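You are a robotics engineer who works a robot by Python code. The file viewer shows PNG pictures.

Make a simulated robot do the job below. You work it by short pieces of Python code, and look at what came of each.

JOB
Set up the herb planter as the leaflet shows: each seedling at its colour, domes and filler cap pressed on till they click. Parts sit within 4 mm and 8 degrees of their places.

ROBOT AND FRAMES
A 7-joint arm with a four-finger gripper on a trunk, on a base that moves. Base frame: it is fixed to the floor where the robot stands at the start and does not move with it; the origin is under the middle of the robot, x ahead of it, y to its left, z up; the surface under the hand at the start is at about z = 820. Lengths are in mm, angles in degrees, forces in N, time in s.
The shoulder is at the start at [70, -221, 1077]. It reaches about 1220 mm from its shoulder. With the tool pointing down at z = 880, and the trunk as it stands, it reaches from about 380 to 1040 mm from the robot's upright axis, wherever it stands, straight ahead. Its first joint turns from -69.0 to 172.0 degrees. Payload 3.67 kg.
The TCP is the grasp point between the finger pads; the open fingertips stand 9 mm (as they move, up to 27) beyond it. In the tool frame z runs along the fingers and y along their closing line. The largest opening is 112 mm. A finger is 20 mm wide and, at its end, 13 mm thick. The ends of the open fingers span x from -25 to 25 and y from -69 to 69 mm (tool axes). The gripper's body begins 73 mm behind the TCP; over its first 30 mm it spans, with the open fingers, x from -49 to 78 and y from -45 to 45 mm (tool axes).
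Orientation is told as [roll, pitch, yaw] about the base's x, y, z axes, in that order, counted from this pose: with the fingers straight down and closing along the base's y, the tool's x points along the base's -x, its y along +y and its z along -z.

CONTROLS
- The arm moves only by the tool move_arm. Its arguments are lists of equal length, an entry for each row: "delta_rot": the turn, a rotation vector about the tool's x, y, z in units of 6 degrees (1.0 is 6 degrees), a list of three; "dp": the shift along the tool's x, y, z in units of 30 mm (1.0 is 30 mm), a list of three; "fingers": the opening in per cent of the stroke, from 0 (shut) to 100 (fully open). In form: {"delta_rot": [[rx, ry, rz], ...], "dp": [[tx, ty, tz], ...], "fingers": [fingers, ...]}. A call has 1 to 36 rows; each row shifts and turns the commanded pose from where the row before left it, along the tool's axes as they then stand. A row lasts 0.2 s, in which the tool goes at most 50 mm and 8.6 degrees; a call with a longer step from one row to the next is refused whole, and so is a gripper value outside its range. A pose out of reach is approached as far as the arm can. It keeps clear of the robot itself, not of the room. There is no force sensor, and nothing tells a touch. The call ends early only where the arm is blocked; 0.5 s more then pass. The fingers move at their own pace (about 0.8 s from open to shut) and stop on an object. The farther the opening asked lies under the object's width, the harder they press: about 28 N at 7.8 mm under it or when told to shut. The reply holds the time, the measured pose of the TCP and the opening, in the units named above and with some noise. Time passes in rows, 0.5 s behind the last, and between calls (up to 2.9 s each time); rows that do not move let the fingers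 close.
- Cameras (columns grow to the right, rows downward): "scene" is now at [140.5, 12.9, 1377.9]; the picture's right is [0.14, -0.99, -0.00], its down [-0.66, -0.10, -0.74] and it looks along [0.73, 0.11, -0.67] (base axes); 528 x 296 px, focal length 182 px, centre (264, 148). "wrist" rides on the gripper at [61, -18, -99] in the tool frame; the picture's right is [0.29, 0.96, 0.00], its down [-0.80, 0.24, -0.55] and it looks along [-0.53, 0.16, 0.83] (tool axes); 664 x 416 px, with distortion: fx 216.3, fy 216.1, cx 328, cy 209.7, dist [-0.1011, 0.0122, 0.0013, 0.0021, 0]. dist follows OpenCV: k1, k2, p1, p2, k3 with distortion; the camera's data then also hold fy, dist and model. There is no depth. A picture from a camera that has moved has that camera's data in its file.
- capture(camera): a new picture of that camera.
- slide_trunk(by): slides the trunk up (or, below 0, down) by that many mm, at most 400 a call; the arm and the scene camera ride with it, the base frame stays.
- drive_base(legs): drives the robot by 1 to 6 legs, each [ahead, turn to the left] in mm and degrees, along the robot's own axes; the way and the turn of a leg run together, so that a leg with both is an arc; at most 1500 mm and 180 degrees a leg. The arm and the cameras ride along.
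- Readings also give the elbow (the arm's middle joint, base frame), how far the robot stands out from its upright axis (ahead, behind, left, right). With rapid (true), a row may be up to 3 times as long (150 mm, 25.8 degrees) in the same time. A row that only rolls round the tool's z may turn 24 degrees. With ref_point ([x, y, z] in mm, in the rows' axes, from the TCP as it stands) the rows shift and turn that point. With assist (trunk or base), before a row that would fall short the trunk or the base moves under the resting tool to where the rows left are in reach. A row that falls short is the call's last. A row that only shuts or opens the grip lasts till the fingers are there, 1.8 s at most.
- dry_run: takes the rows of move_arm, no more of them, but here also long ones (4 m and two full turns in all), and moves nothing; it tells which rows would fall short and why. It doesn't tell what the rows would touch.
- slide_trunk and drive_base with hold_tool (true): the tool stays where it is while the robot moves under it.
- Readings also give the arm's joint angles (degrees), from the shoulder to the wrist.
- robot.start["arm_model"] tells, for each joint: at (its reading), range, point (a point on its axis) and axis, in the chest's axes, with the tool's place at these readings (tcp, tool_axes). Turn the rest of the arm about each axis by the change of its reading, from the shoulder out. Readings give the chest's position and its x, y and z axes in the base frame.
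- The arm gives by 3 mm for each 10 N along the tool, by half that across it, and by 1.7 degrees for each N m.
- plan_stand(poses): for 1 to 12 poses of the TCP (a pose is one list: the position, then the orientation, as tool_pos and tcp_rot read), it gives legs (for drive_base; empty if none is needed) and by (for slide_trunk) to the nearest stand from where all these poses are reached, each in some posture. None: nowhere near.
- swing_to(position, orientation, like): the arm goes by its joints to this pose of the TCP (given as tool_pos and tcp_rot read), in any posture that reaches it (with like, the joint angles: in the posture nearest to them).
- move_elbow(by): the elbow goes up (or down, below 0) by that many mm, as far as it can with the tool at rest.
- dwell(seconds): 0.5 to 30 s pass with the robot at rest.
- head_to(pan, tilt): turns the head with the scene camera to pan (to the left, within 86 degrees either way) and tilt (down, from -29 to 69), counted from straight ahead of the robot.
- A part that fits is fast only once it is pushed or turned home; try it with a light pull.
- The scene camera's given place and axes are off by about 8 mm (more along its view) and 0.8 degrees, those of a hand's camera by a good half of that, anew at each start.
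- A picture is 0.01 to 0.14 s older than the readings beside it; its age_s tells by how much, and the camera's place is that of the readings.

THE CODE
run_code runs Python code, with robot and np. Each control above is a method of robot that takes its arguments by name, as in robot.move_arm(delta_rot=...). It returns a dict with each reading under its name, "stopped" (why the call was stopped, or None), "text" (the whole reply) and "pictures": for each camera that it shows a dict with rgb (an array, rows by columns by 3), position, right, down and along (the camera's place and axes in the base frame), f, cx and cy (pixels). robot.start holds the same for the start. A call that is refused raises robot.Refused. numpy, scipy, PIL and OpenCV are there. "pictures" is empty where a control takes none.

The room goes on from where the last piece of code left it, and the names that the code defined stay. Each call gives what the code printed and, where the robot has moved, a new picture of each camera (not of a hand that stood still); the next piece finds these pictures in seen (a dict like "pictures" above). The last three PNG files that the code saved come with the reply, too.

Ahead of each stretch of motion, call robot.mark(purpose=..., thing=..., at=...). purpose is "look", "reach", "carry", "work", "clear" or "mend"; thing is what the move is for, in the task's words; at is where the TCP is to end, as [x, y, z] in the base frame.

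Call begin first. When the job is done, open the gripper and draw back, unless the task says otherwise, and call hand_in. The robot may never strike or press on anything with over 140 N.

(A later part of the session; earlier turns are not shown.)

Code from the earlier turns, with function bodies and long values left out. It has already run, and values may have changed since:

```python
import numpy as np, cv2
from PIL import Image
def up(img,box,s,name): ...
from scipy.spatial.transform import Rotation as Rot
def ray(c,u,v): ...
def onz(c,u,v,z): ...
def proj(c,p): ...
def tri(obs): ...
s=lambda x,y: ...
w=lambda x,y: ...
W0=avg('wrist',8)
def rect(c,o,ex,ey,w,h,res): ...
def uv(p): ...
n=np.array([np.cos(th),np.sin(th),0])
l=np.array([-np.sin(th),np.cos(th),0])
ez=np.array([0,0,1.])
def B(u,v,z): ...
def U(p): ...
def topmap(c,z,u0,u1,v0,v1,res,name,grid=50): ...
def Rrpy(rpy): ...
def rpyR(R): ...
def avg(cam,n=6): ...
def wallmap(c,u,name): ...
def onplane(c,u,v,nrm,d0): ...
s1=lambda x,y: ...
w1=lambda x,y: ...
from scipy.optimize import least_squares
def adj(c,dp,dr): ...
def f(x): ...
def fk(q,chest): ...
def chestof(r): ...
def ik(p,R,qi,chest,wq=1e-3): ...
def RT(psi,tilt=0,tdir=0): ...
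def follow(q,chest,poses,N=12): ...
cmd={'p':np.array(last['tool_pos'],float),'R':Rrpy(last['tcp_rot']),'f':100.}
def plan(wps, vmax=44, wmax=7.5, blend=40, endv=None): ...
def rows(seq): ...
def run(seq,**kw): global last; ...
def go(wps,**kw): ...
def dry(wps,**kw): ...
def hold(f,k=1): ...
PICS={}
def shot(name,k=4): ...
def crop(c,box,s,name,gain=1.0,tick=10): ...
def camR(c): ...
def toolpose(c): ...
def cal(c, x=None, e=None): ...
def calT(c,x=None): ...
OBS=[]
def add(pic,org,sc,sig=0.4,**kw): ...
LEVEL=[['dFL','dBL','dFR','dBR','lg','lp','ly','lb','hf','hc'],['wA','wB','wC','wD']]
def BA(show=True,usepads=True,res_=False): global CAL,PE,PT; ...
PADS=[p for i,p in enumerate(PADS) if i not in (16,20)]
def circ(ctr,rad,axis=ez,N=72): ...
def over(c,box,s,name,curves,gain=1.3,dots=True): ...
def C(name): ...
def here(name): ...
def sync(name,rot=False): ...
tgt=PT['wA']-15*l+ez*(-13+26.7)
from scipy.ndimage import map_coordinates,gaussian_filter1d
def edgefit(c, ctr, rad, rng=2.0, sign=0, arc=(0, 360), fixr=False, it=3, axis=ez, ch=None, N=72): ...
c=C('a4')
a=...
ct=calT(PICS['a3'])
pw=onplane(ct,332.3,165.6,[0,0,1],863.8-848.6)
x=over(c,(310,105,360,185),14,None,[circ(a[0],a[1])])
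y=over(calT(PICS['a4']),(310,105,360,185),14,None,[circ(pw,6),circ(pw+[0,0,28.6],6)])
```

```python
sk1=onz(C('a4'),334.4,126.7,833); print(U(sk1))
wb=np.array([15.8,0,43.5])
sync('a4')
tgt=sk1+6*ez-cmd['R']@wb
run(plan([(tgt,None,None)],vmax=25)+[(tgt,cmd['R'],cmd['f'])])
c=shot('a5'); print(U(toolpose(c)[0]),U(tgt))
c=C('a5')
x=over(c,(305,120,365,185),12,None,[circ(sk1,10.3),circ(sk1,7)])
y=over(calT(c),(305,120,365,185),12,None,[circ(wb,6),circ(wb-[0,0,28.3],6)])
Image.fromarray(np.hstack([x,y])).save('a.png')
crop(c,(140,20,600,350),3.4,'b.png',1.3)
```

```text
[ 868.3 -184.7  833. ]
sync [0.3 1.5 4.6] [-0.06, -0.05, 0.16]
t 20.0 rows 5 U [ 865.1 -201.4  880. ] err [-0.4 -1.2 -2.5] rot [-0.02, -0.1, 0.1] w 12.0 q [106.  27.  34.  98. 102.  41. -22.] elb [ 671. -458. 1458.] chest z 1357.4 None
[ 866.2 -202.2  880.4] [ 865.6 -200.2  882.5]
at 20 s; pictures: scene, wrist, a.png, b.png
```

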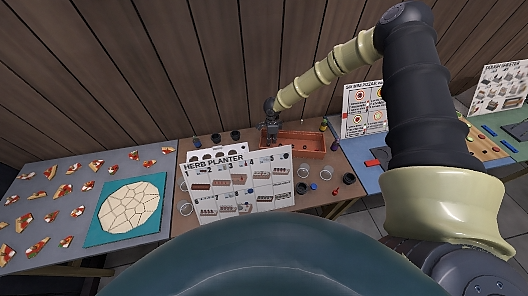

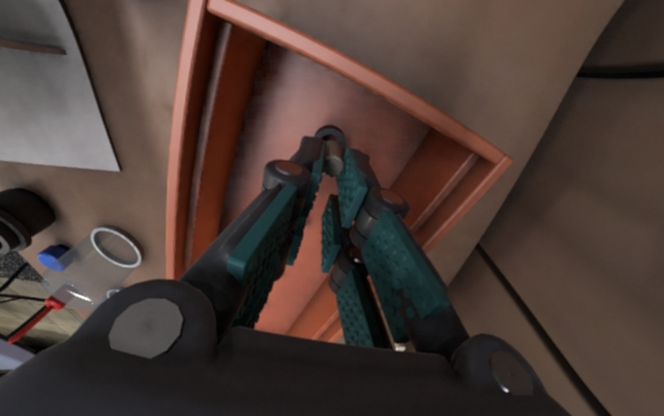

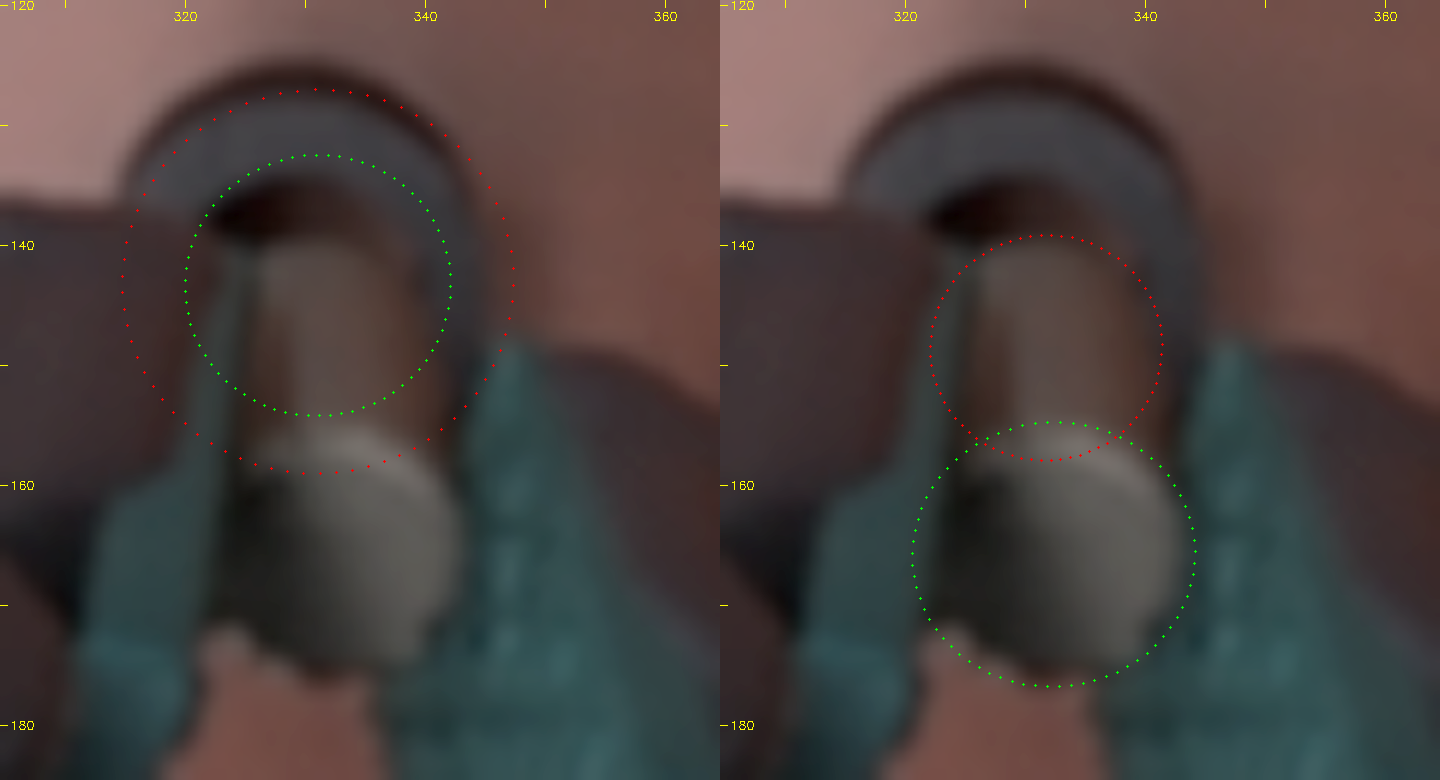

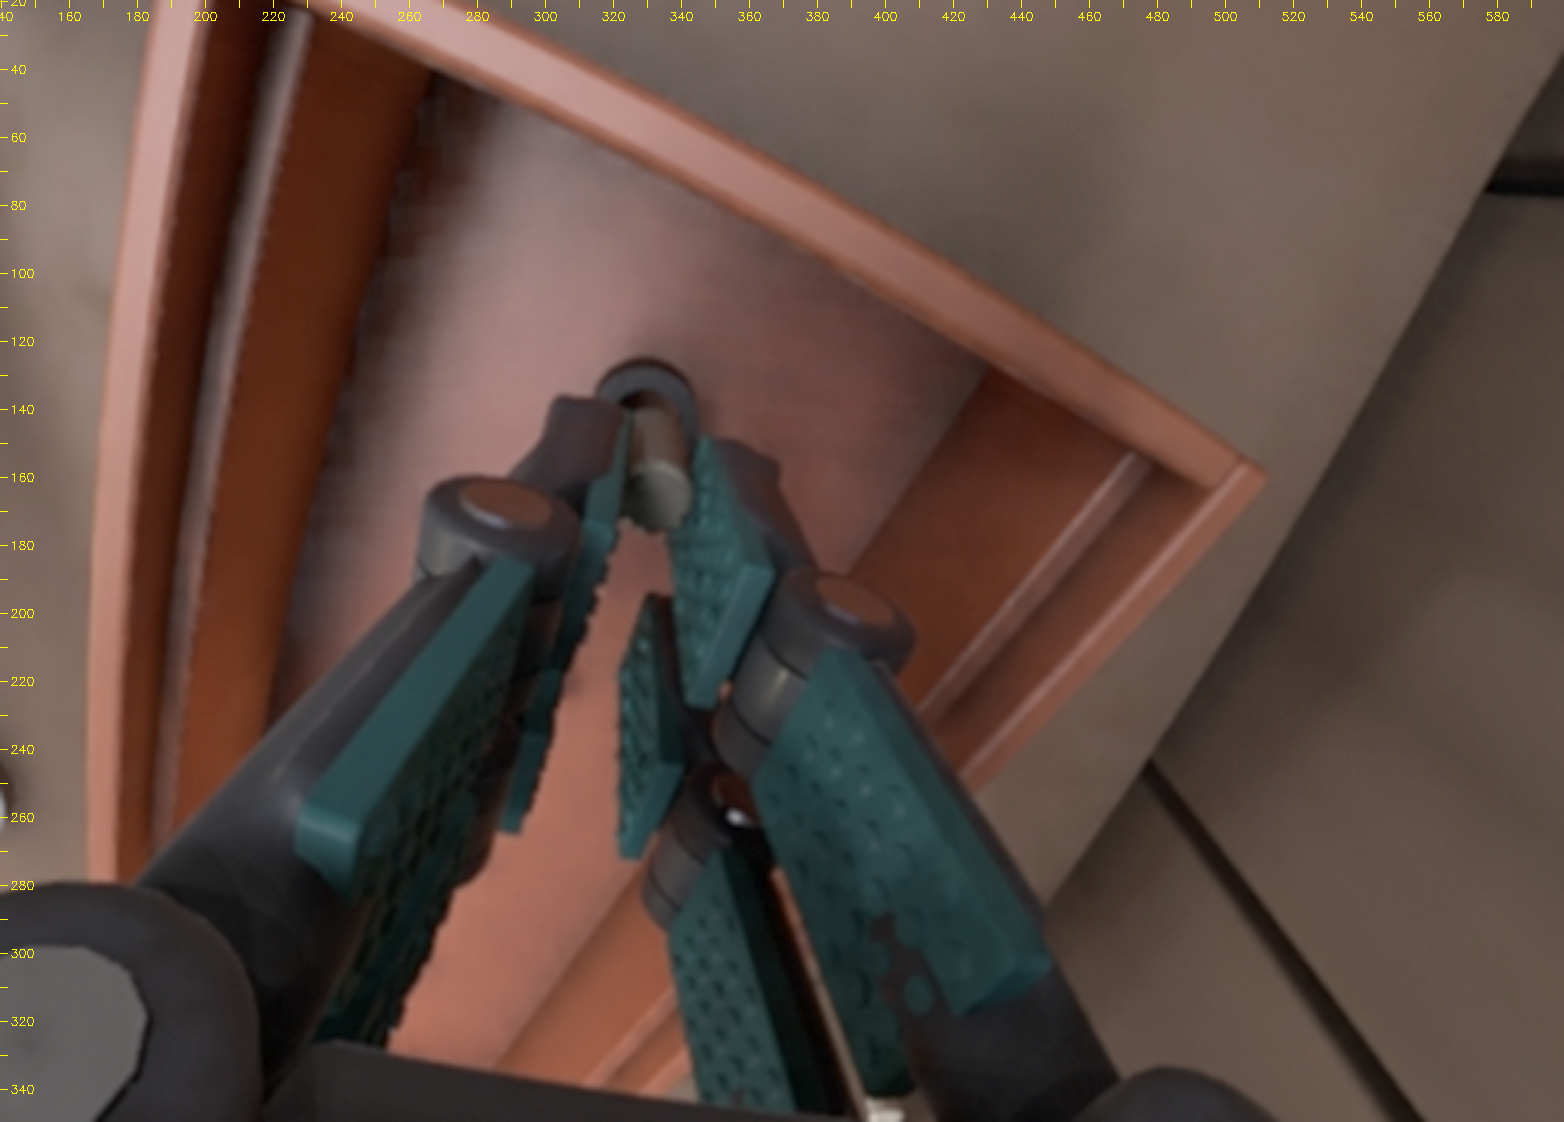

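```python
c4=C('a4');c5=C('a5')
for c_ in (c4,c5):
    o1=edgefit(c_,sk1,9.8,rng=1.8,sign=1,ch=[0,0,1],arc=(0,1)) if 0 else None
# outer edge of top face against floor (red channel rises outward), sides and far side
a4=edgefit(c4,sk1,10,sign=1,ch=[1,0,-1],arc=[(-20,20),(160,340)]); print(U(a4[0]),a4[1:])
b4=edgefit(c4,sk1,6.6,rng=1.5,sign=1,ch=[-1,0,1.0],arc=(0,360)); print(U(b4[0]),b4[1:])
p5=onz(c5,329.3,142.8,833)
b5=edgefit(c5,p5,b4[1],rng=1.5,sign=1,ch=[-.5,0,1.0],arc=(10,130),fixr=True); print(U(p5),U(b5[0]),b5[1:])
a5=edgefit(c5,p5,a4[1],rng=1.5,sign=-1,ch=[0,0,1.0],arc=(30,150),fixr=True); print(U(a5[0]),a5[1:])
tp,Rt=toolpose(c5 if 0 else PICS['a5'])
for p in (p5,b5[0],a5[0]): print('in tool',Rt.T@(p-tp))
x=over(c4,(315,108,355,148),18,None,[circ(a4[0],a4[1]),circ(b4[0],b4[1])],gain=1.8)
y=over(c5,(310,120,350,160),18,None,[circ(b5[0],a4[1]),circ(b5[0],b4[1])],gain=1.8)
Image.fromarray(np.hstack([x,y])).save('a.png')
```

```text
[ 868.1 -184.8  833. ] (np.float64(10.38923935025561), 0.10826001570179067)
[ 868.1 -184.2  833. ] (np.float64(6.120435628825557), 0.3101107179208609)
[ 867.2 -184.3  833. ] [ 867.2 -184.9  833. ] (np.float64(6.120435628825557), 0.21322553257240412)
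[ 867.  -185.3  833. ] (np.float64(10.38923935025561), 0.0762555867900935)
in tool [17.8 -2.2 47.4]
in tool [17.2 -2.  47.4]
in tool [16.9 -2.2 47.4]
at 20 s; pictures: a.png
```

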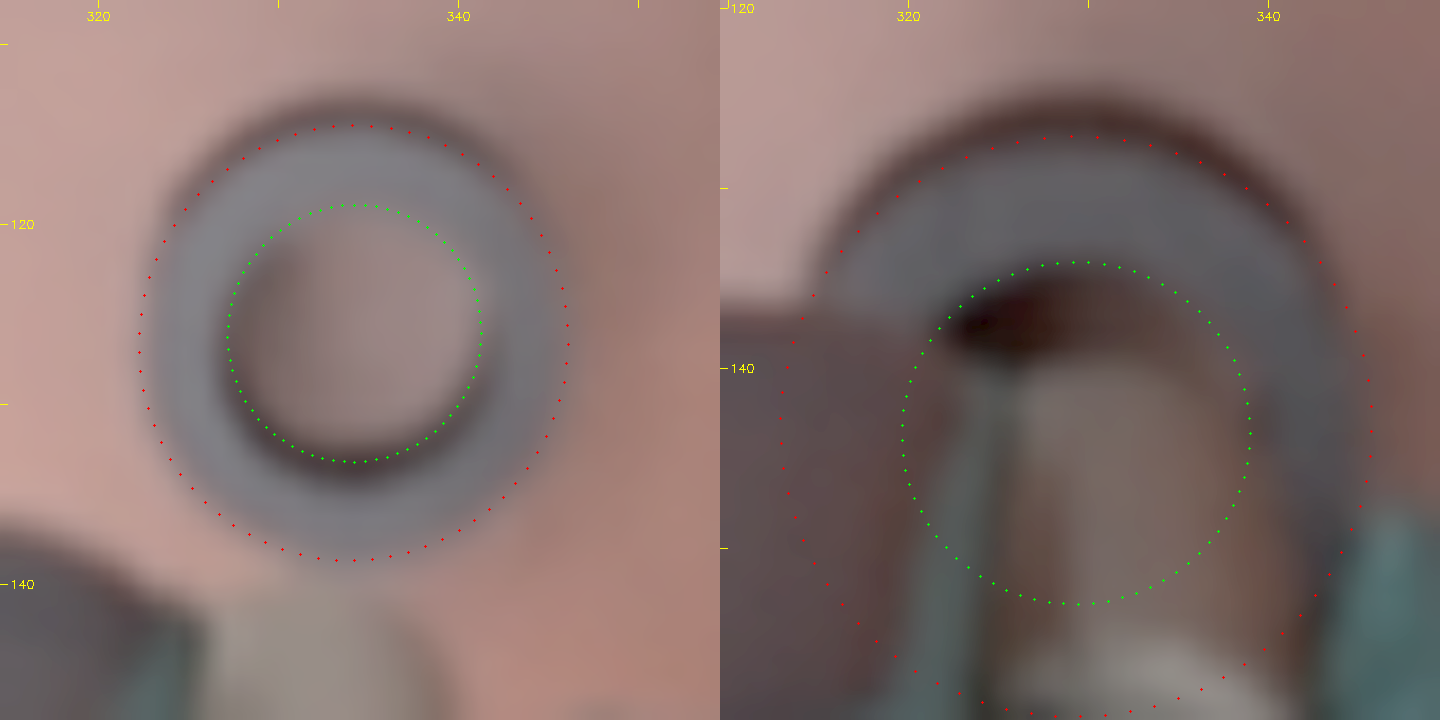

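```python
def rel(d,steps=1,f=None,settle=1):
    p0=cmd['p'].copy(); f=cmd['f'] if f is None else f
    return [(p0+np.array(d)*(i+1)/steps,cmd['R'],f) for i in range(steps)]+[(p0+np.array(d),cmd['R'],f)]*settle
def sockin(name,guess,ro=10.35,ri=6.15):
    c=cal(PICS[name]);tp,Rt=toolpose(PICS[name])
    a=edgefit(c,guess,ro,rng=2,sign=-1,ch=[0,0,1.0],arc=(30,150),fixr=True)
    b=edgefit(c,a[0],ri,rng=1.3,sign=1,ch=[-.5,0,1.0],arc=(20,130),fixr=True)
    print('socket in tool',Rt.T@(a[0]-tp),Rt.T@(b[0]-tp),'U',U(a[0]))
    return a[0],b[0]
run(rel(cmd['R']@[1.2,-2.0,2.5],settle=0))
c=shot('a6'); print(U(toolpose(c)[0]))
a,b=sockin('a6',sk1)
x=over(cal(c),(305,120,365,185),12,None,[circ(a,10.35),circ(b,6.15)],gain=1.8)
y=over(calT(c),(305,120,365,185),12,None,[circ(wb,5.5),circ(wb-[0,0,28.3],5.5)],gain=1.8)
Image.fromarray(np.hstack([x,y])).save('a.png')
```

```text
t 20.7 rows 1 U [ 864.5 -198.4  879. ] err [ 0.7  0.3 -1. ] rot [0.15, -0.33, 0.2] w 12.0 q [106.  27.  34.  98. 102.  41. -21.] elb [ 666. -455. 1458.] chest z 1357.4 None
[ 864.2 -200.9  880.6]
socket in tool [16.4 -0.6 47.7] [16.6 -0.4 47.7] U [ 866.6 -184.5  833. ]
at 21 s; pictures: scene, wrist, a.png
```

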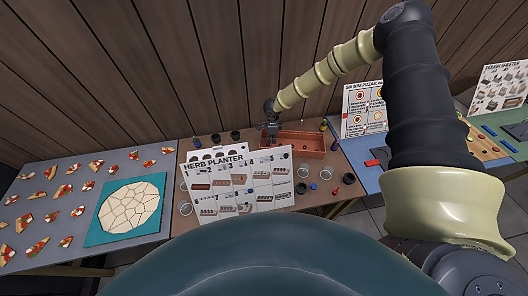

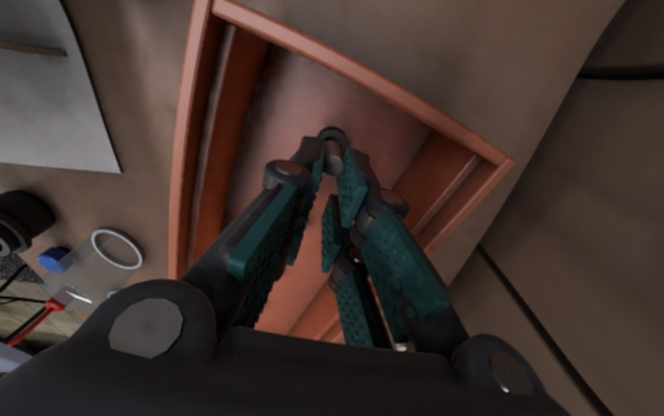

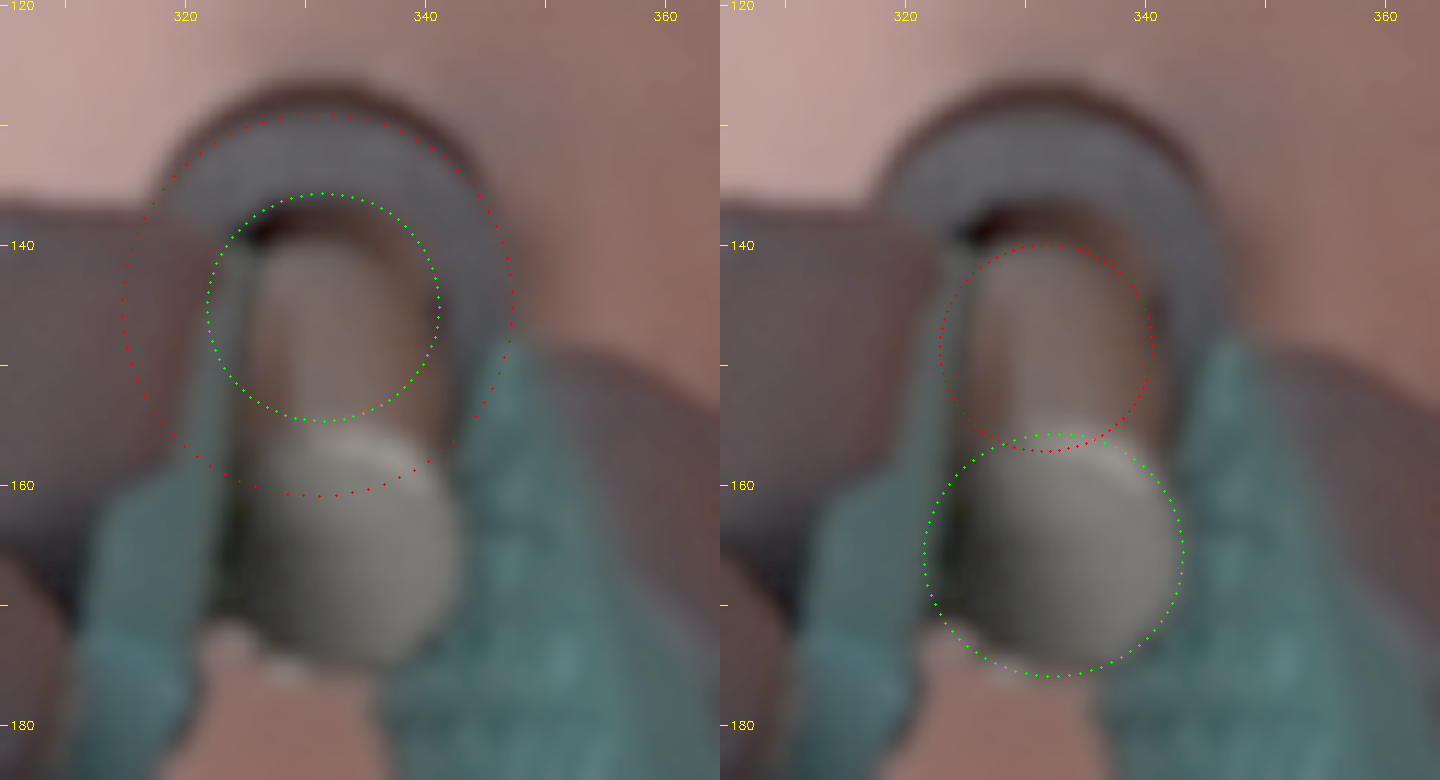

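```python
robot.mark(purpose="work",thing="first wick into its socket",at=(cmd['p']-12.5*ez).tolist())
d=cmd['R']@[0.4,-0.4,0]
p0=cmd['p'].copy()
run([(p0+d-ez*z,cmd['R'],cmd['f']) for z in (1.5,4,7,10,12.5)])
c=shot('a7'); print(U(toolpose(c)[0]))
x=over(cal(c),(305,120,365,185),12,None,[],gain=1.8)
y=over(calT(c),(305,120,365,185),12,None,[circ(wb,5.5),circ(wb-[0,0,28.3],5.5)],gain=1.8)
Image.fromarray(np.hstack([x,y])).save('a.png')
```

```text
t 21.9 rows 5 U [ 864.3 -199.3  869.5] err [ 0.8 -1.   2. ] rot [0.24, -0.35, 0.2] w 12.0 q [105.  26.  34.  98. 101.  40. -21.] elb [ 670. -454. 1450.] chest z 1357.5 None
[ 865.7 -201.1  870.2]
at 22 s; pictures: scene, wrist, a.png
```

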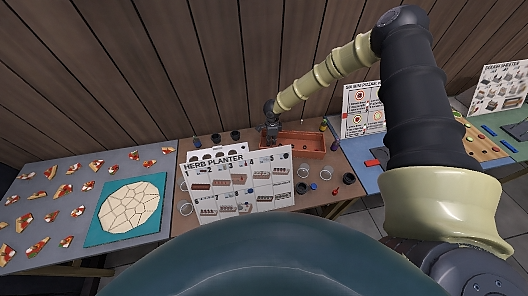

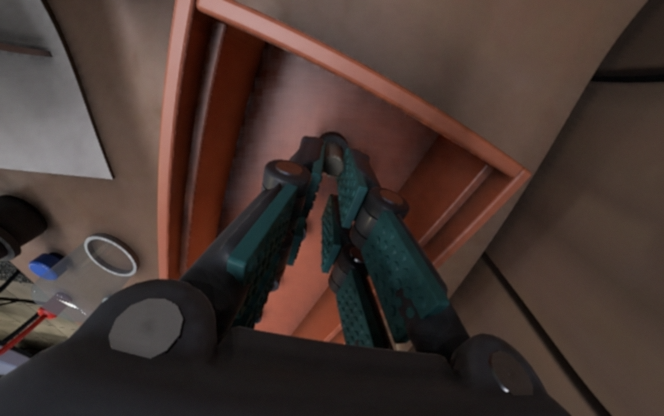

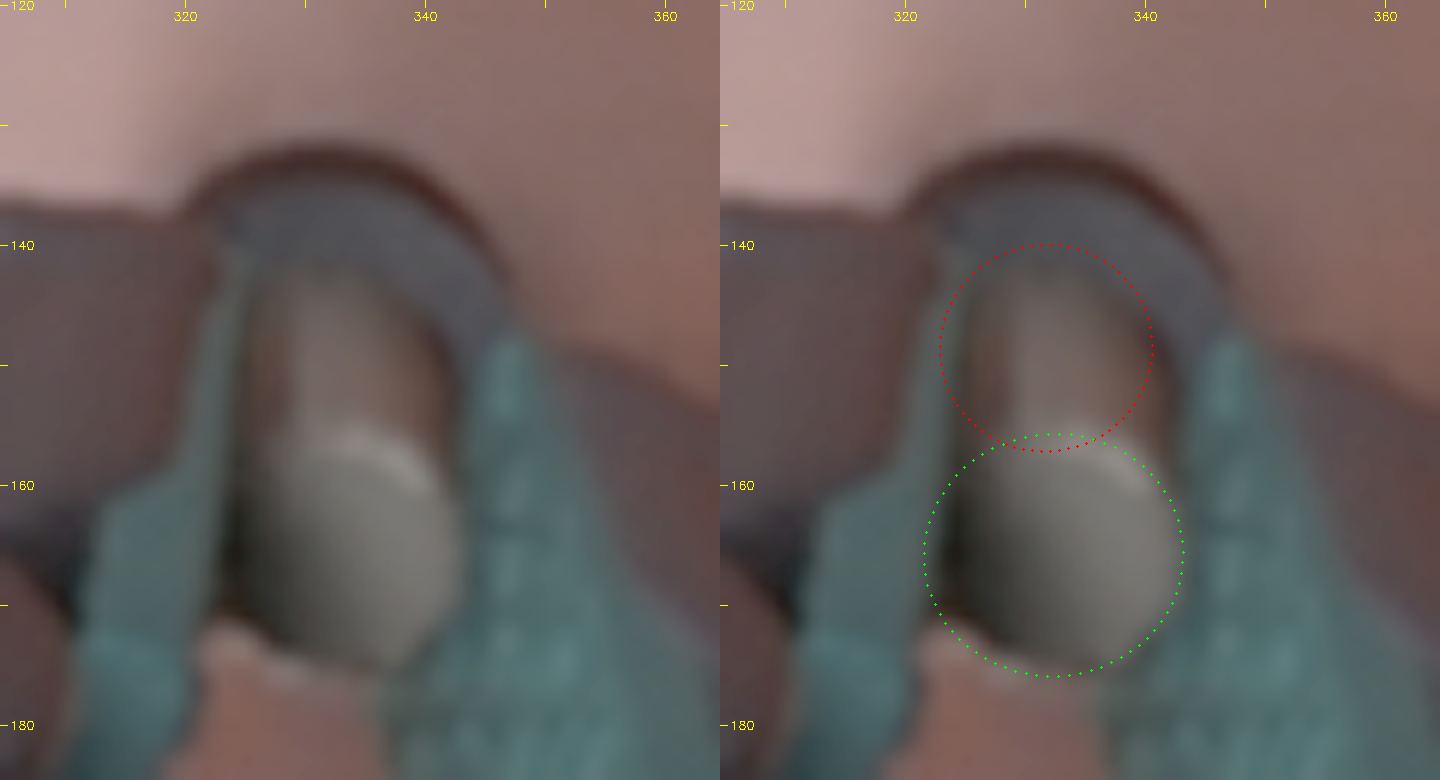

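```python
run(rel(-2*ez,settle=0)); c=shot('a8'); print(U(toolpose(c)[0]))
robot.mark(purpose="clear",thing="first wick",at=B(860,-199,975).tolist())
p0=cmd['p'].copy()
sq=[(p0+ez*1,cmd['R'],24),(p0+ez*1,cmd['R'],24)]
def chain(*parts):
    # parts: lists of rows, or ('go',wps,kw); planned one after the other
    keep=dict(cmd); out=[]
    for pt in parts:
        sq=plan(pt[1],**(pt[2] if len(pt)>2 else {})) if pt[0]=='go' else (hold(pt[1],pt[2] if len(pt)>2 else 1) if pt[0]=='f' else pt)
        out+=sq; cmd.update(p=sq[-1][0],R=sq[-1][1],f=sq[-1][2])
    cmd.update(keep); return out
run(chain(('f',24),('go',[(p0+ez*40,None,None),(B(855,-195,975),None,40)])))
c=shot('a9'); print(U(toolpose(c)[0]))
crop(c,(140,20,540,350),4,'a.png',1.3)
Image.fromarray(np.hstack([crop(PICS[k],(480,130,560,210),6,None,1.3) for k in('a6','a7','a8')])).save('b.png')
```

```text
t 22.5 rows 1 U [ 864.8 -199.4  868.3] err [ 1.3 -1.2  2.8] rot [0.36, -0.27, 0.2] w 12.0 q [105.  26.  34.  98. 101.  40. -21.] elb [ 668. -453. 1449.] chest z 1357.3 None
[ 865.4 -199.8  869.2]
t 24.5 rows 6 U [ 854.4 -195.9  972. ] err [-0.6 -0.9 -3. ] rot [0.06, -0.21, 0.2] w 45.0 q [114.  29.  36. 104. 105.  46. -22.] elb [ 641. -476. 1518.] chest z 1355.7 None
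[ 853.5 -197.6  972.8]
at 24 s; pictures: scene, wrist, a.png, b.png
```

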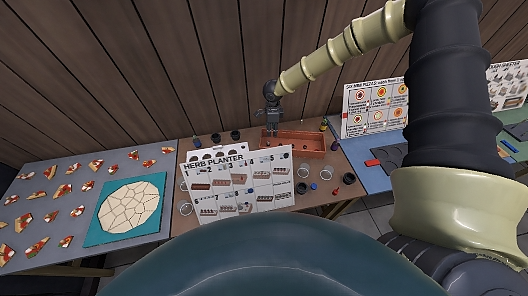

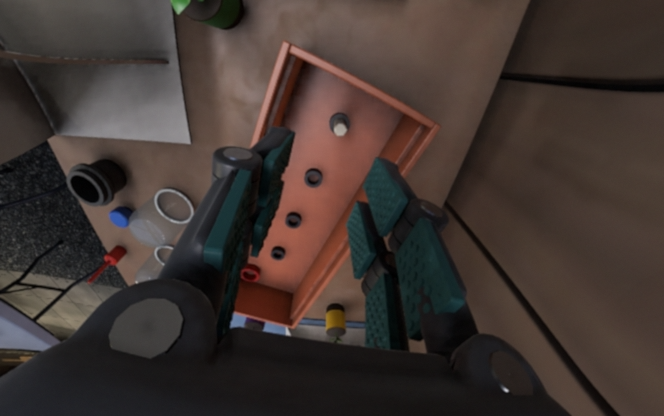

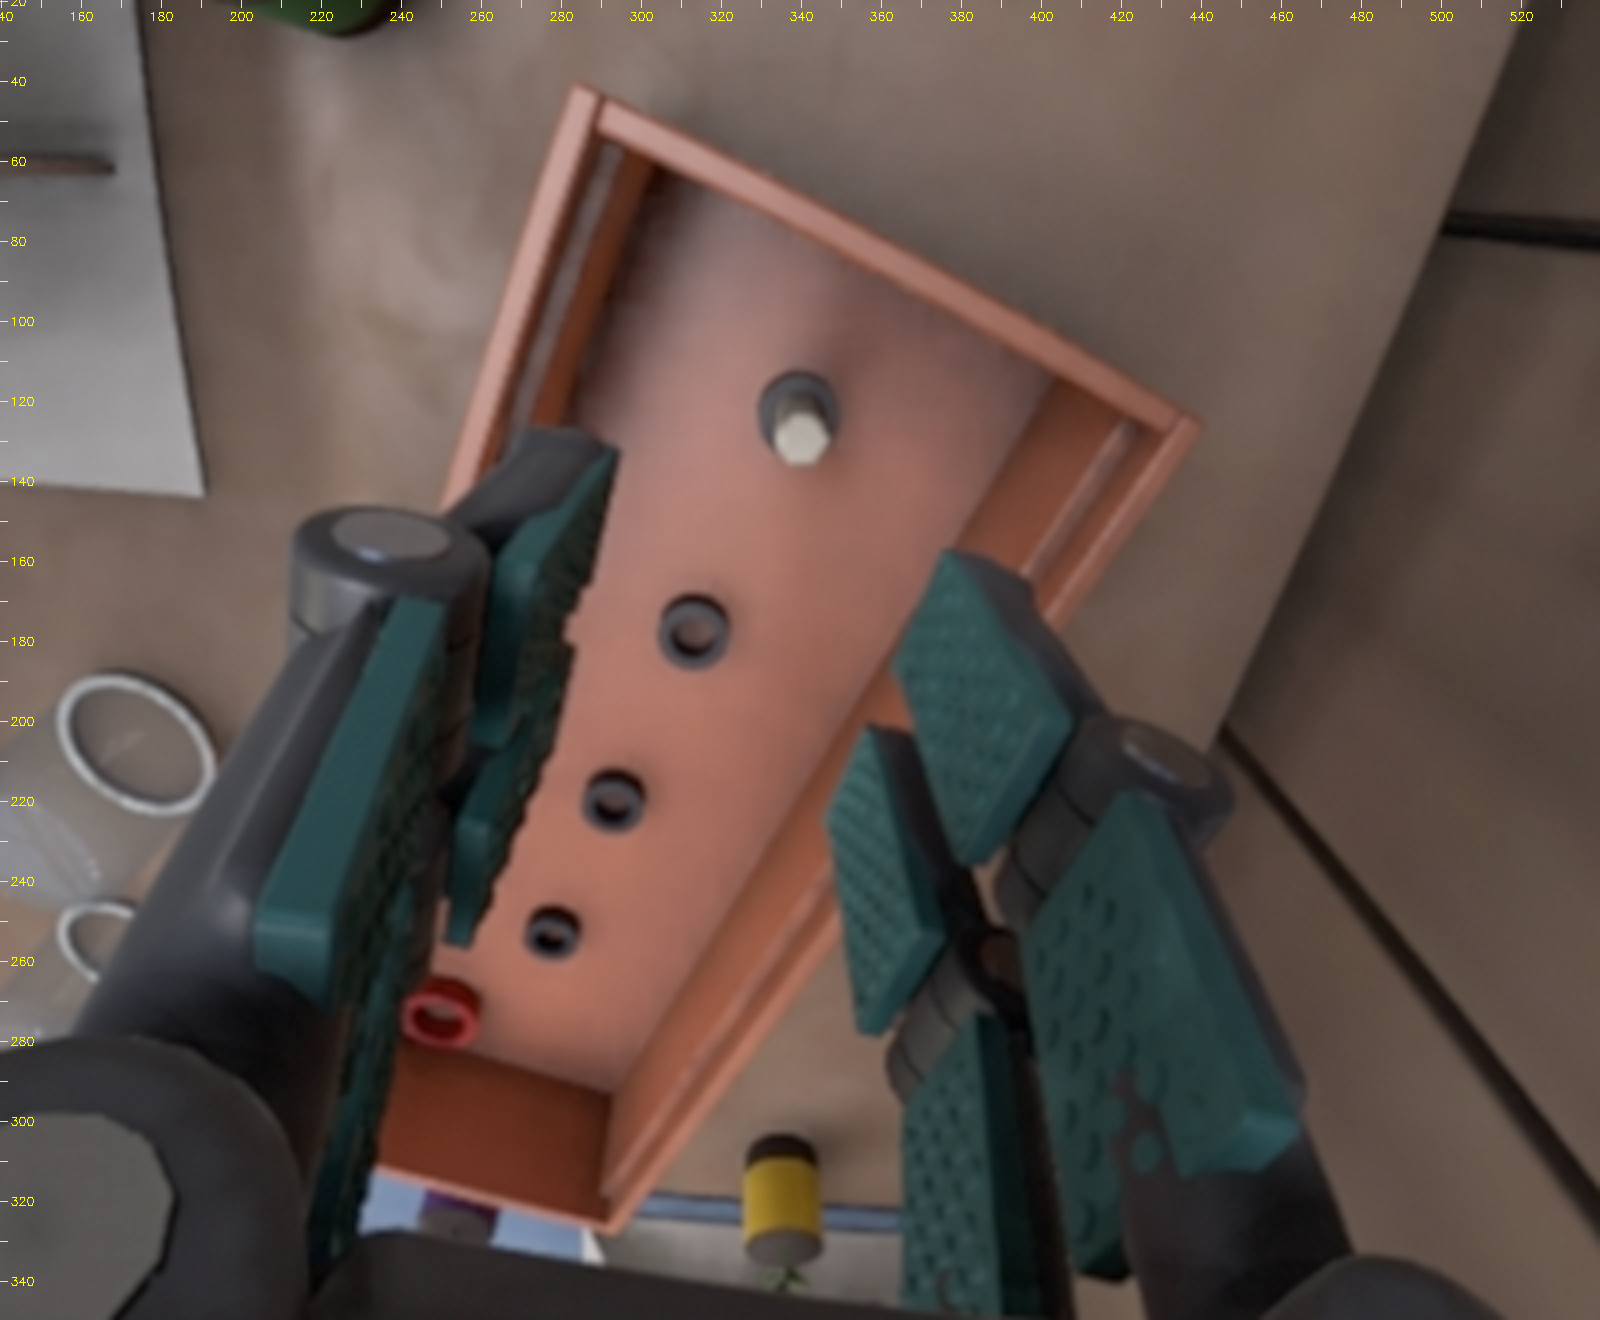

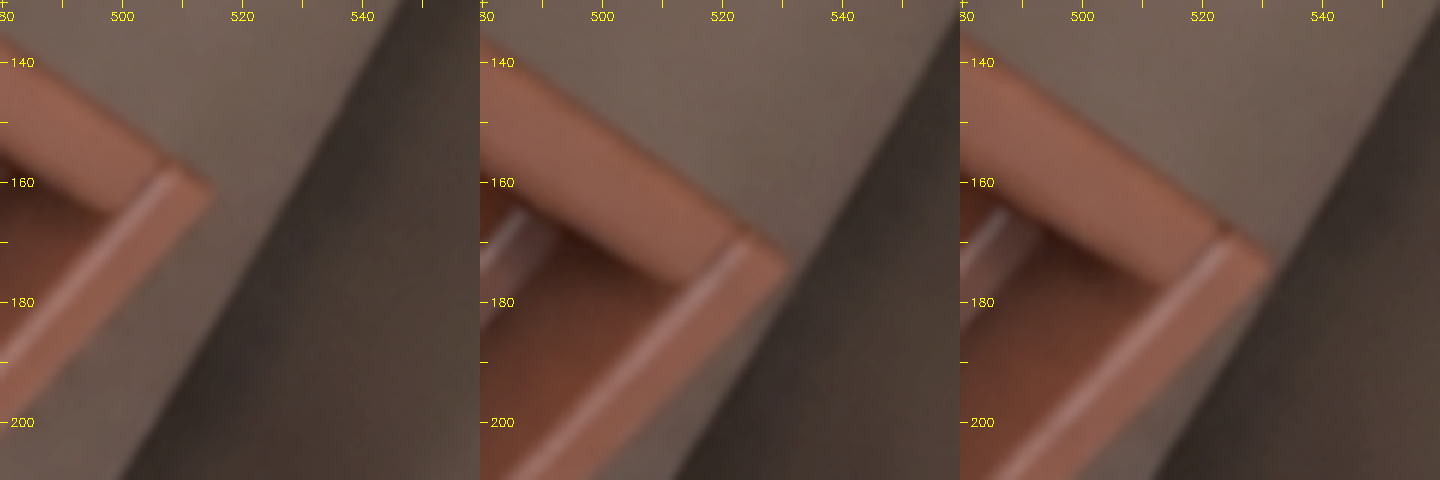

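```python
add('a4',(140,20),4,tFL=(479,17),tBL=(1266,443),foot2=(114,518))
add('a9',(140,20),4,tFL=(576,83),tBL=(1203,424),foot2=(205,496),tBR=(613,1236))
add('a5',(140,20),3.4,tBL=(1268,478))
add('a6',(480,130),6,tBL=(215,191)); add('a7',(480,130),6,tBL=(791-480,264))
add('W1',(70,0),5,sig=.6,tBR=(194,608),tFR=(219,417))
for nm in('a4',):
    q=proj(C('a4'),a4[0])[0]; OBS.append(('a4','s1',q[0],q[1],.3))
q=proj(cal(PICS['a5']),a5[0])[0]; OBS.append(('a5','s1',q[0],q[1],.4))
q=proj(cal(PICS['a6']),a)[0]; OBS.append(('a6','s1',q[0],q[1],.4))
LEVEL+=[['tFL','tBL','tBR','tFR'],['s1','s2','s3','s4'],['foot','foot2']]
c=cal(PICS['a9']); SK=[]
for px in [(339.3,123.2),(313,178.2),(293,220.8),(277.6,254)]:
    p=onz(c,*px,833); e=edgefit(c,p,10.35,rng=2.5,sign=1,ch=[1,0,-1],arc=[(-30,10),(170,330)] if SK else [(-30,10),(170,210)],fixr=True); SK.append(e[0]); print(U(p),U(e[0]),e[2])
fr=edgefit(c,onz(c,250,274.3,835),15,rng=3,sign=1,ch=[0,1,0],arc=[(-30,10),(200,330)]); print(U(fr[0]),fr[1:])
q=proj(c,SK[0])[0]; OBS.append(('a9','s1',q[0],q[1],.5))
over(c,(230,100,370,300),6,'a.png',[circ(p,10.35,N=30) for p in SK]+[circ(fr[0],fr[1],N=30)])
BA(res_=True)
```

```text
[ 865.8 -184.8  833. ] [ 866.  -185.9  833. ] 0.1130533731318143
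[ 844.9 -249.6  833. ] [ 844.8 -250.7  833. ] 0.22141470048704204
[ 824.1 -314.2  833. ] [ 823.5 -315.4  833. ] 0.23898470813266312
[ 803.1 -378.8  833. ] [ 802.5 -380.3  833. ] 0.13068886318157297
[ 757.7 -426.5  835. ] (np.float64(16.04545319631851), 0.3165483141748565)
CAL [-5.92, 4.82, 10.64, 0.2, 0.01, -0.28] sd [0.41, 0.33, 1.63, 0.11, 0.1, 0.14] pads [24.3  5.3 44.1  0.1  8.5 24.8 25.6 25.4] rms 0.63 max 3.2
dBL [904.  258.6 839.3]; dBR [902.1 -72.7 839.3]; dFL [783.  259.3 839.3]; dFR [780.1 -72.3 839.3]; foot [698.4 192.4 814.1]; foot2 [ 695.3 -229.   814.1]; g1 [791.2 241.8 839.3]; g2 [807.  241.7 839.4]; g3 [806.7 201.8 839.3]; g4 [790.8 201.9 839.3]; hc [868.9 -44.7 839.3]; hf [812.5 -44.3 839.3]; lb [797.5  17.8 839.3]; lg [799.  222.1 839.3]; lp [798.5 154.2 839.3]; ly [797.8  85.7 839.3]; s1 [ 867.  -185.7  830.7]; tBL [ 942.1 -163.8  887.9]; tBR [ 836.4 -486.2  887.9]; tFL [ 817.5 -123.8  887.9]; wA [749.8 194.4 847.7]; wB [745.3  48.9 847.6]; wC [725.1  11.4 847.7]; 
pad res [[ 0.9  1.3 -0.2 -2.5  0.9  1.2  0.1 -0.8 -0.2 -1.1 -0.  -0.2 -0.6  0.9 -0.5  0.8 -2.7 -0.1  0.4 -2.8  0.8 -0.5  0.2 -0.2  0.2  0.5  1.6  1.6  1.4  1.1 -0.1]
 [-0.1 -1.4 -0.2 -1.2  0.1 -0.7  0.3  0.6 -0.5 -0.4  0.4 -0.5 -0.7  3.8 -0.1 -0.1 -0.3  0.2 -1.1  1.6  0.4  0.2  1.8 -0.3 -0.8 -0.1 -0.1  1.9 -0.5 -0.6 -0.7]]
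{'W1': [0.21, -0.1, 0.09, -0.08, -0.12, -0.08], 'a1': [0.57, -0.09, 0.18, -0.02, -0.06, -0.01], 'a2': [-0.47, 1.41, 0.04, -0.0, 0.01, 0.08], 'a3': [-0.26, -1.02, -0.21, 0.01, -0.03, -0.0], 'a4': [-0.91, -0.59, -0.22, -0.04, 0.04, -0.01], 'a5': [-0.03, 0.38, 0.42, 0.01, -0.0, 0.01], 'a6': [0.41, -0.42, 0.11, 0.01, -0.01, -0.03], 'a7': [-0.23, 0.22, -0.26, -0.01, 0.01, 0.02], 'a9': [0.6, 0.45, -0.13, 0.08, -0.04, 0.02]}
at 24 s; pictures: a.png
```

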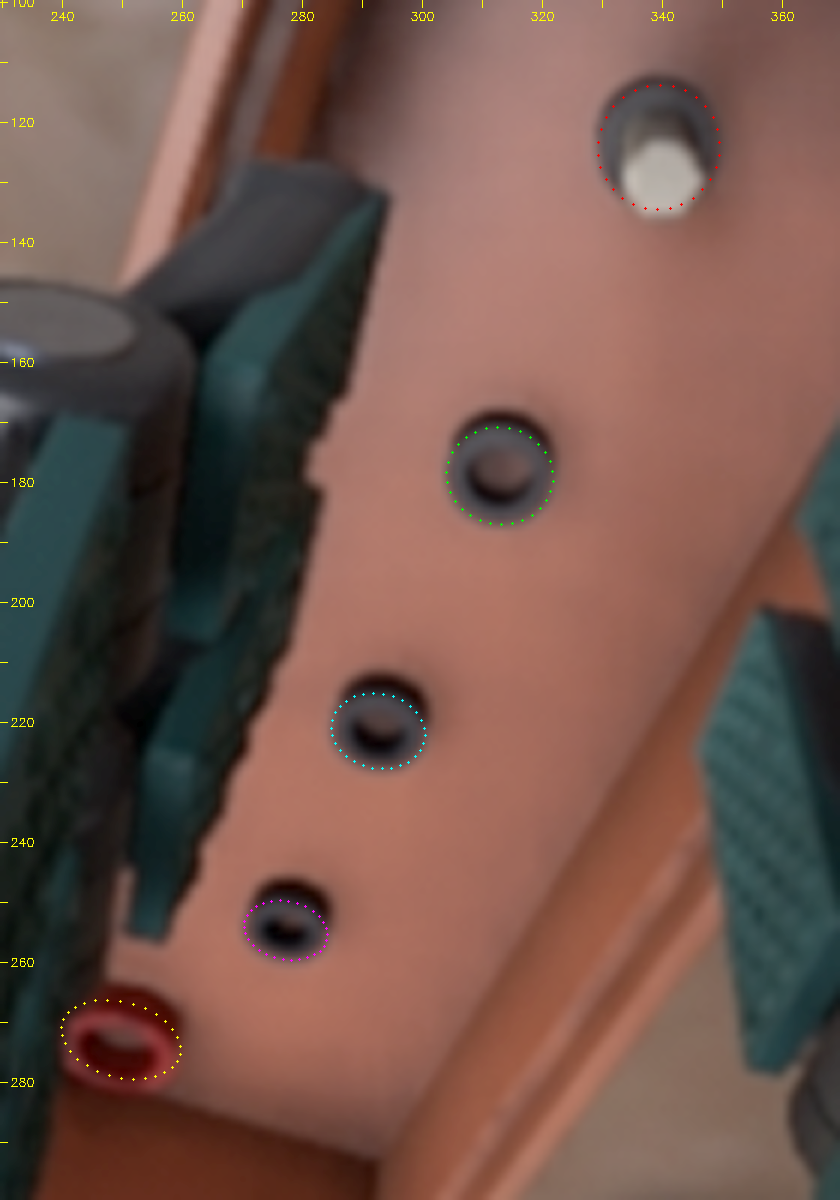

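```python
cW0,cW1=cal(W0),C('W1')
p,e=tri([(cW0,*w(42,888)[1:]),(cW1,*w1(293,430)[1:])]);print('TR',U(p),e)
p,e=tri([(cW0,*w(1183,110)[1:]),(cW1,*w1(1354,320)[1:])]);print('BL',U(p),e)
p,e=tri([(cW0,*w(118,123)[1:]),(cW1,*w1(632,112)[1:])]);print('BR',U(p),e)
print('TL',U(onplane(cW1,*w1(1271,690)[1:],l,192)),'TR',U(onplane(cW1,*w1(293,430)[1:],l,-228)),U(onplane(cW0,*w(42,888)[1:],l,-228)))
print('left edge',U(onplane(C('a1'),0,132,l,192)),U(onplane(C('a1'),121,69.5,l,192)))
# dome ring on the table from three views
for z in (814,818,822):
    print(z,[ (U(e[0]).round(1).tolist(),round(e[1],1)) for e in [edgefit(C('a1'),onz(C('a1'),290,47.5,z),27,rng=4,sign=-1),edgefit(C('a2'),B(708,262,z),28,rng=4,sign=-1,arc=(200,380)),edgefit(C('a3'),B(708,262,z),28,rng=4,sign=-1,arc=(230,340)),edgefit(C('W1'),B(708,262,z),28,rng=5,sign=-1,arc=(90,270))]])
```

```text
TR [ 659.6 -181.9 1090.5] [24.80402862842172, 17.843772244373145]
BL [506.8 194.1 827.1] [0.11483821461124391, 0.07503811048030266]
BR [ 506.8 -227.4  821.3] [0.33057656356247106, 0.25446310070118244]
TL [ 639.6  192.  1156.7] TR [ 658.8 -228.  1081.2] [ 736.3 -228.  1014.7]
left edge [ 615.6  192.  1013.9] [506.1 192.  815.9]
814 [([706.9, 260.1, 814.0], np.float64(29.1)), ([706.8, 260.7, 814.0], np.float64(29.8)), ([706.6, 261.3, 814.0], np.float64(30.1)), ([709.9, 260.6, 814.0], np.float64(30.0))]
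818 [([707.5, 259.9, 818.0], np.float64(28.7)), ([707.5, 260.1, 818.0], np.float64(29.1)), ([707.5, 260.5, 818.0], np.float64(29.2)), ([709.1, 260.1, 818.0], np.float64(29.9))]
822 [([708.2, 259.7, 822.0], np.float64(28.3)), ([708.1, 259.5, 822.0], np.float64(28.3)), ([708.3, 259.8, 822.0], np.float64(28.4)), ([708.1, 259.6, 822.0], np.float64(29.7))]
at 24 s; pictures: none, as the robot has not moved
```

```python
Rg=RT(-90,4,0); gC=PT['wC']-Rg@[15,0,13]
robot.mark(purpose="reach",thing="second wick",at=gC.tolist())
sync('a9')
pre=gC-Rg@[0,0,28]
wps=[(B(790,-50,990),RT(-92,3,0),26),(gC-Rg@[0,0,95],Rg,24),(pre,Rg,24)]
print(dry(wps)); go(wps); c=shot('c1'); print(U(toolpose(c)[0]),U(pre))
c=cal(c)
over(c,(200,60,460,300),5,'a.png',[circ(PT['wC'],5.7,N=24),circ(PT['wB'],5.7,N=24)])
crop(seen['scene'],(170,60,290,180),8,'b.png',1.6);
```

```text
sync [-0.8 -2.3 -2.3] [0.14, -0.19, 0.16]
every row is in reach
t 26.8 rows 9 U [730.1  -2.1 888.3] err [ 2.1  1.5 -0.3] rot [-0.1, -0.1, -0.1] w 27.4 q [106.  10.  39. 109.  99.  40.  -5.] elb [ 706. -308. 1480.] chest z 1358.0 None
[729.3  -2.1 888. ] [728.   -3.6 888.6]
at 27 s; pictures: scene, wrist, a.png, b.png
```

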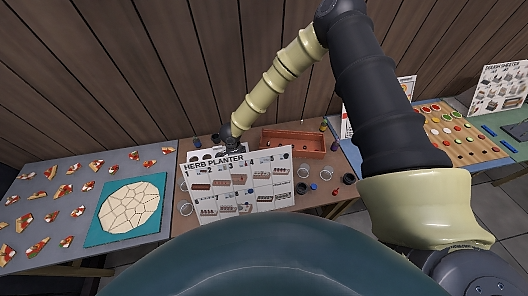

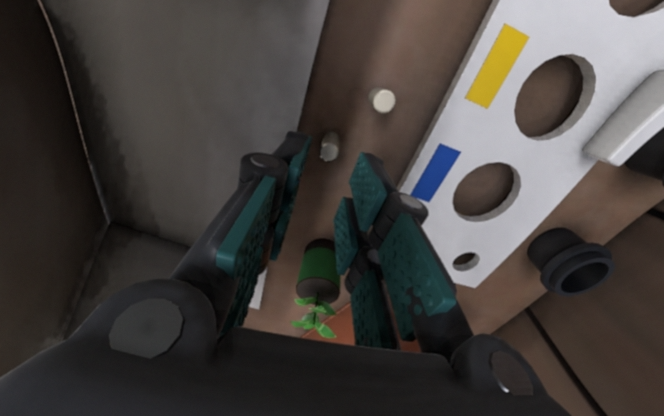

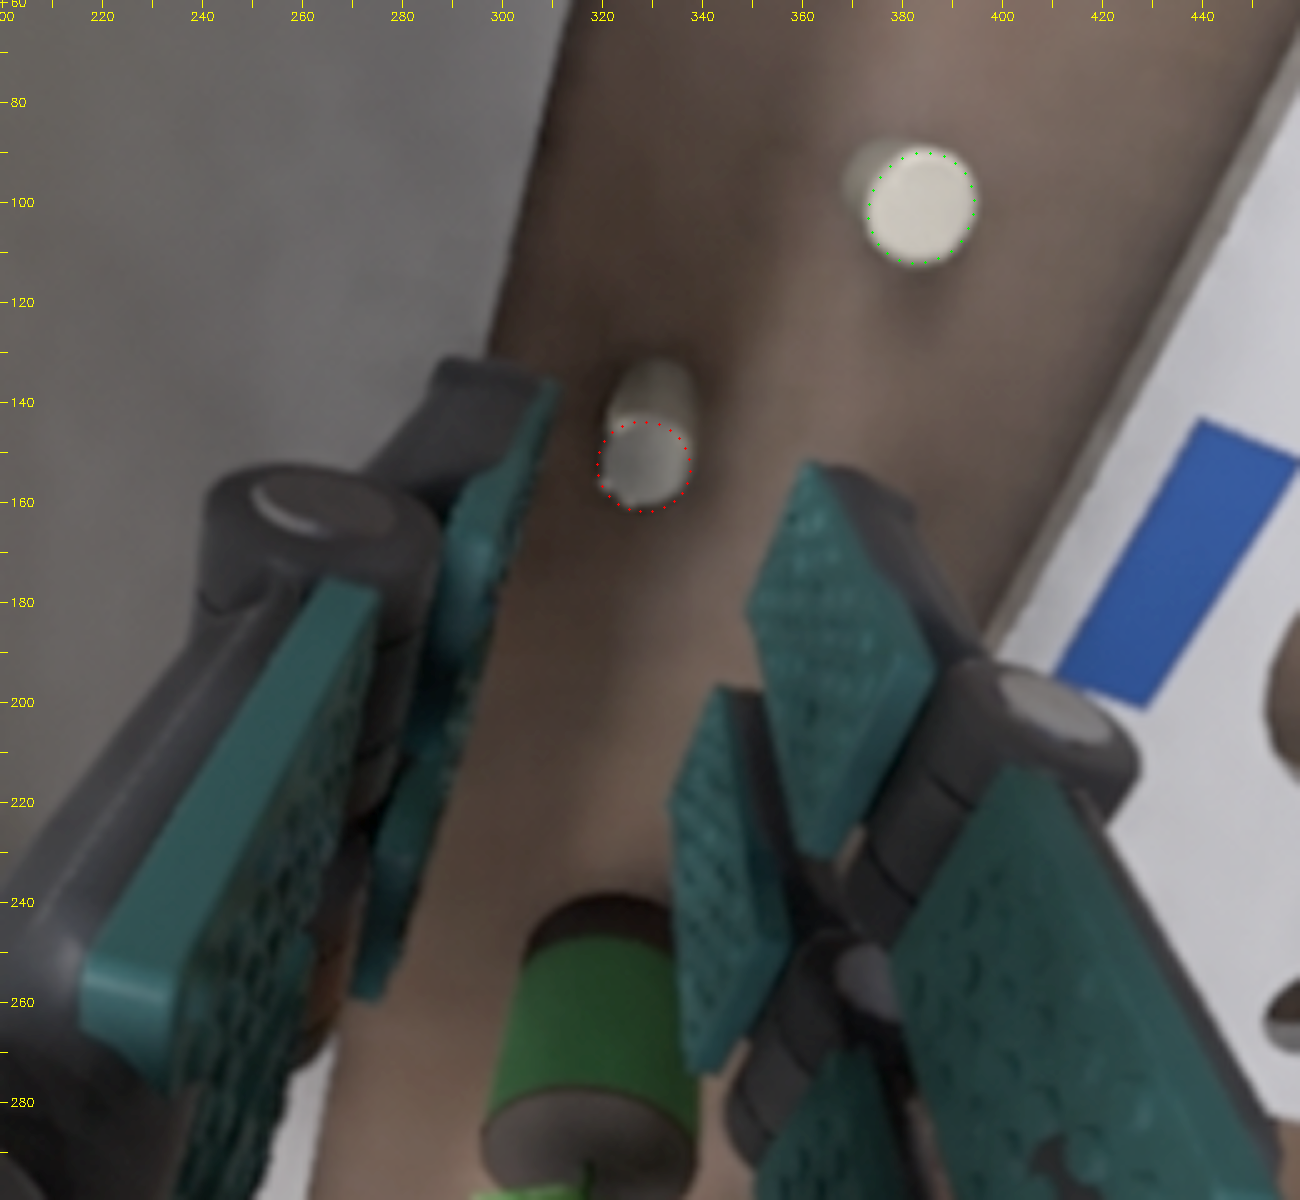

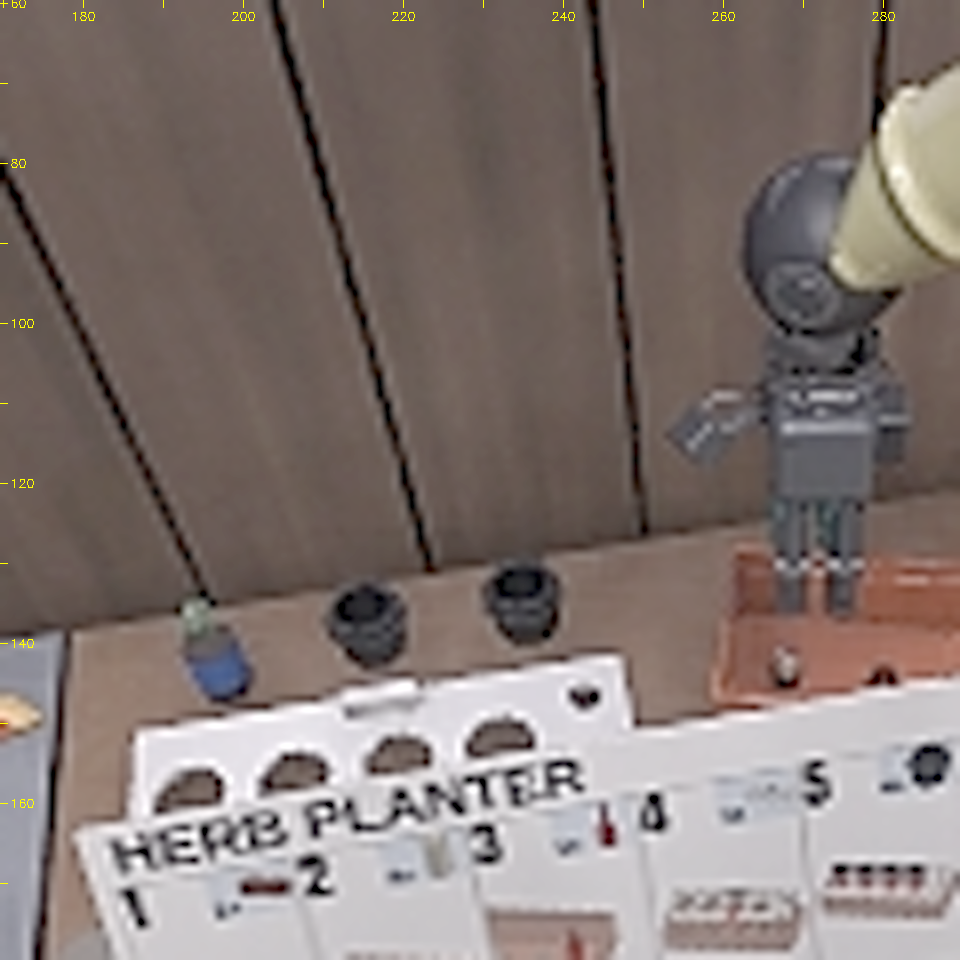

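```python
pw=onz(cal(PICS['c1']),328.7,152,847.7); tp,Rt=toolpose(PICS['c1']); wt=Rt.T@(pw-tp); print('wick top in tool',wt)
d=Rt@(wt-[15,0,13])
run(chain(('go',[(cmd['p']+d,None,22)],dict(vmax=20)),('f',22),('f',2)))
c=shot('c2'); print(U(toolpose(c)[0]),U(gC))
wb=np.array([15,0,13+28.3])
over(calT(c),(305,120,365,185),12,'a.png',[circ(wb,5.6),circ(wb-[0,0,28.3],5.6)],gain=1.8);
```

```text
wick top in tool [14.2 -1.5 40.5]
t 28.3 rows 5 U [725.4  -1.3 860.7] err [ 0.8  3.2 -0.5] rot [-0.1, -0.1, -0.1] w 12.0 q [104.   9.  38. 108.  97.  38.  -4.] elb [ 713. -301. 1455.] chest z 1358.0 None
[726.5  -3.5 860.5] [726.   -3.6 860.6]
at 28 s; pictures: scene, wrist, a.png
```

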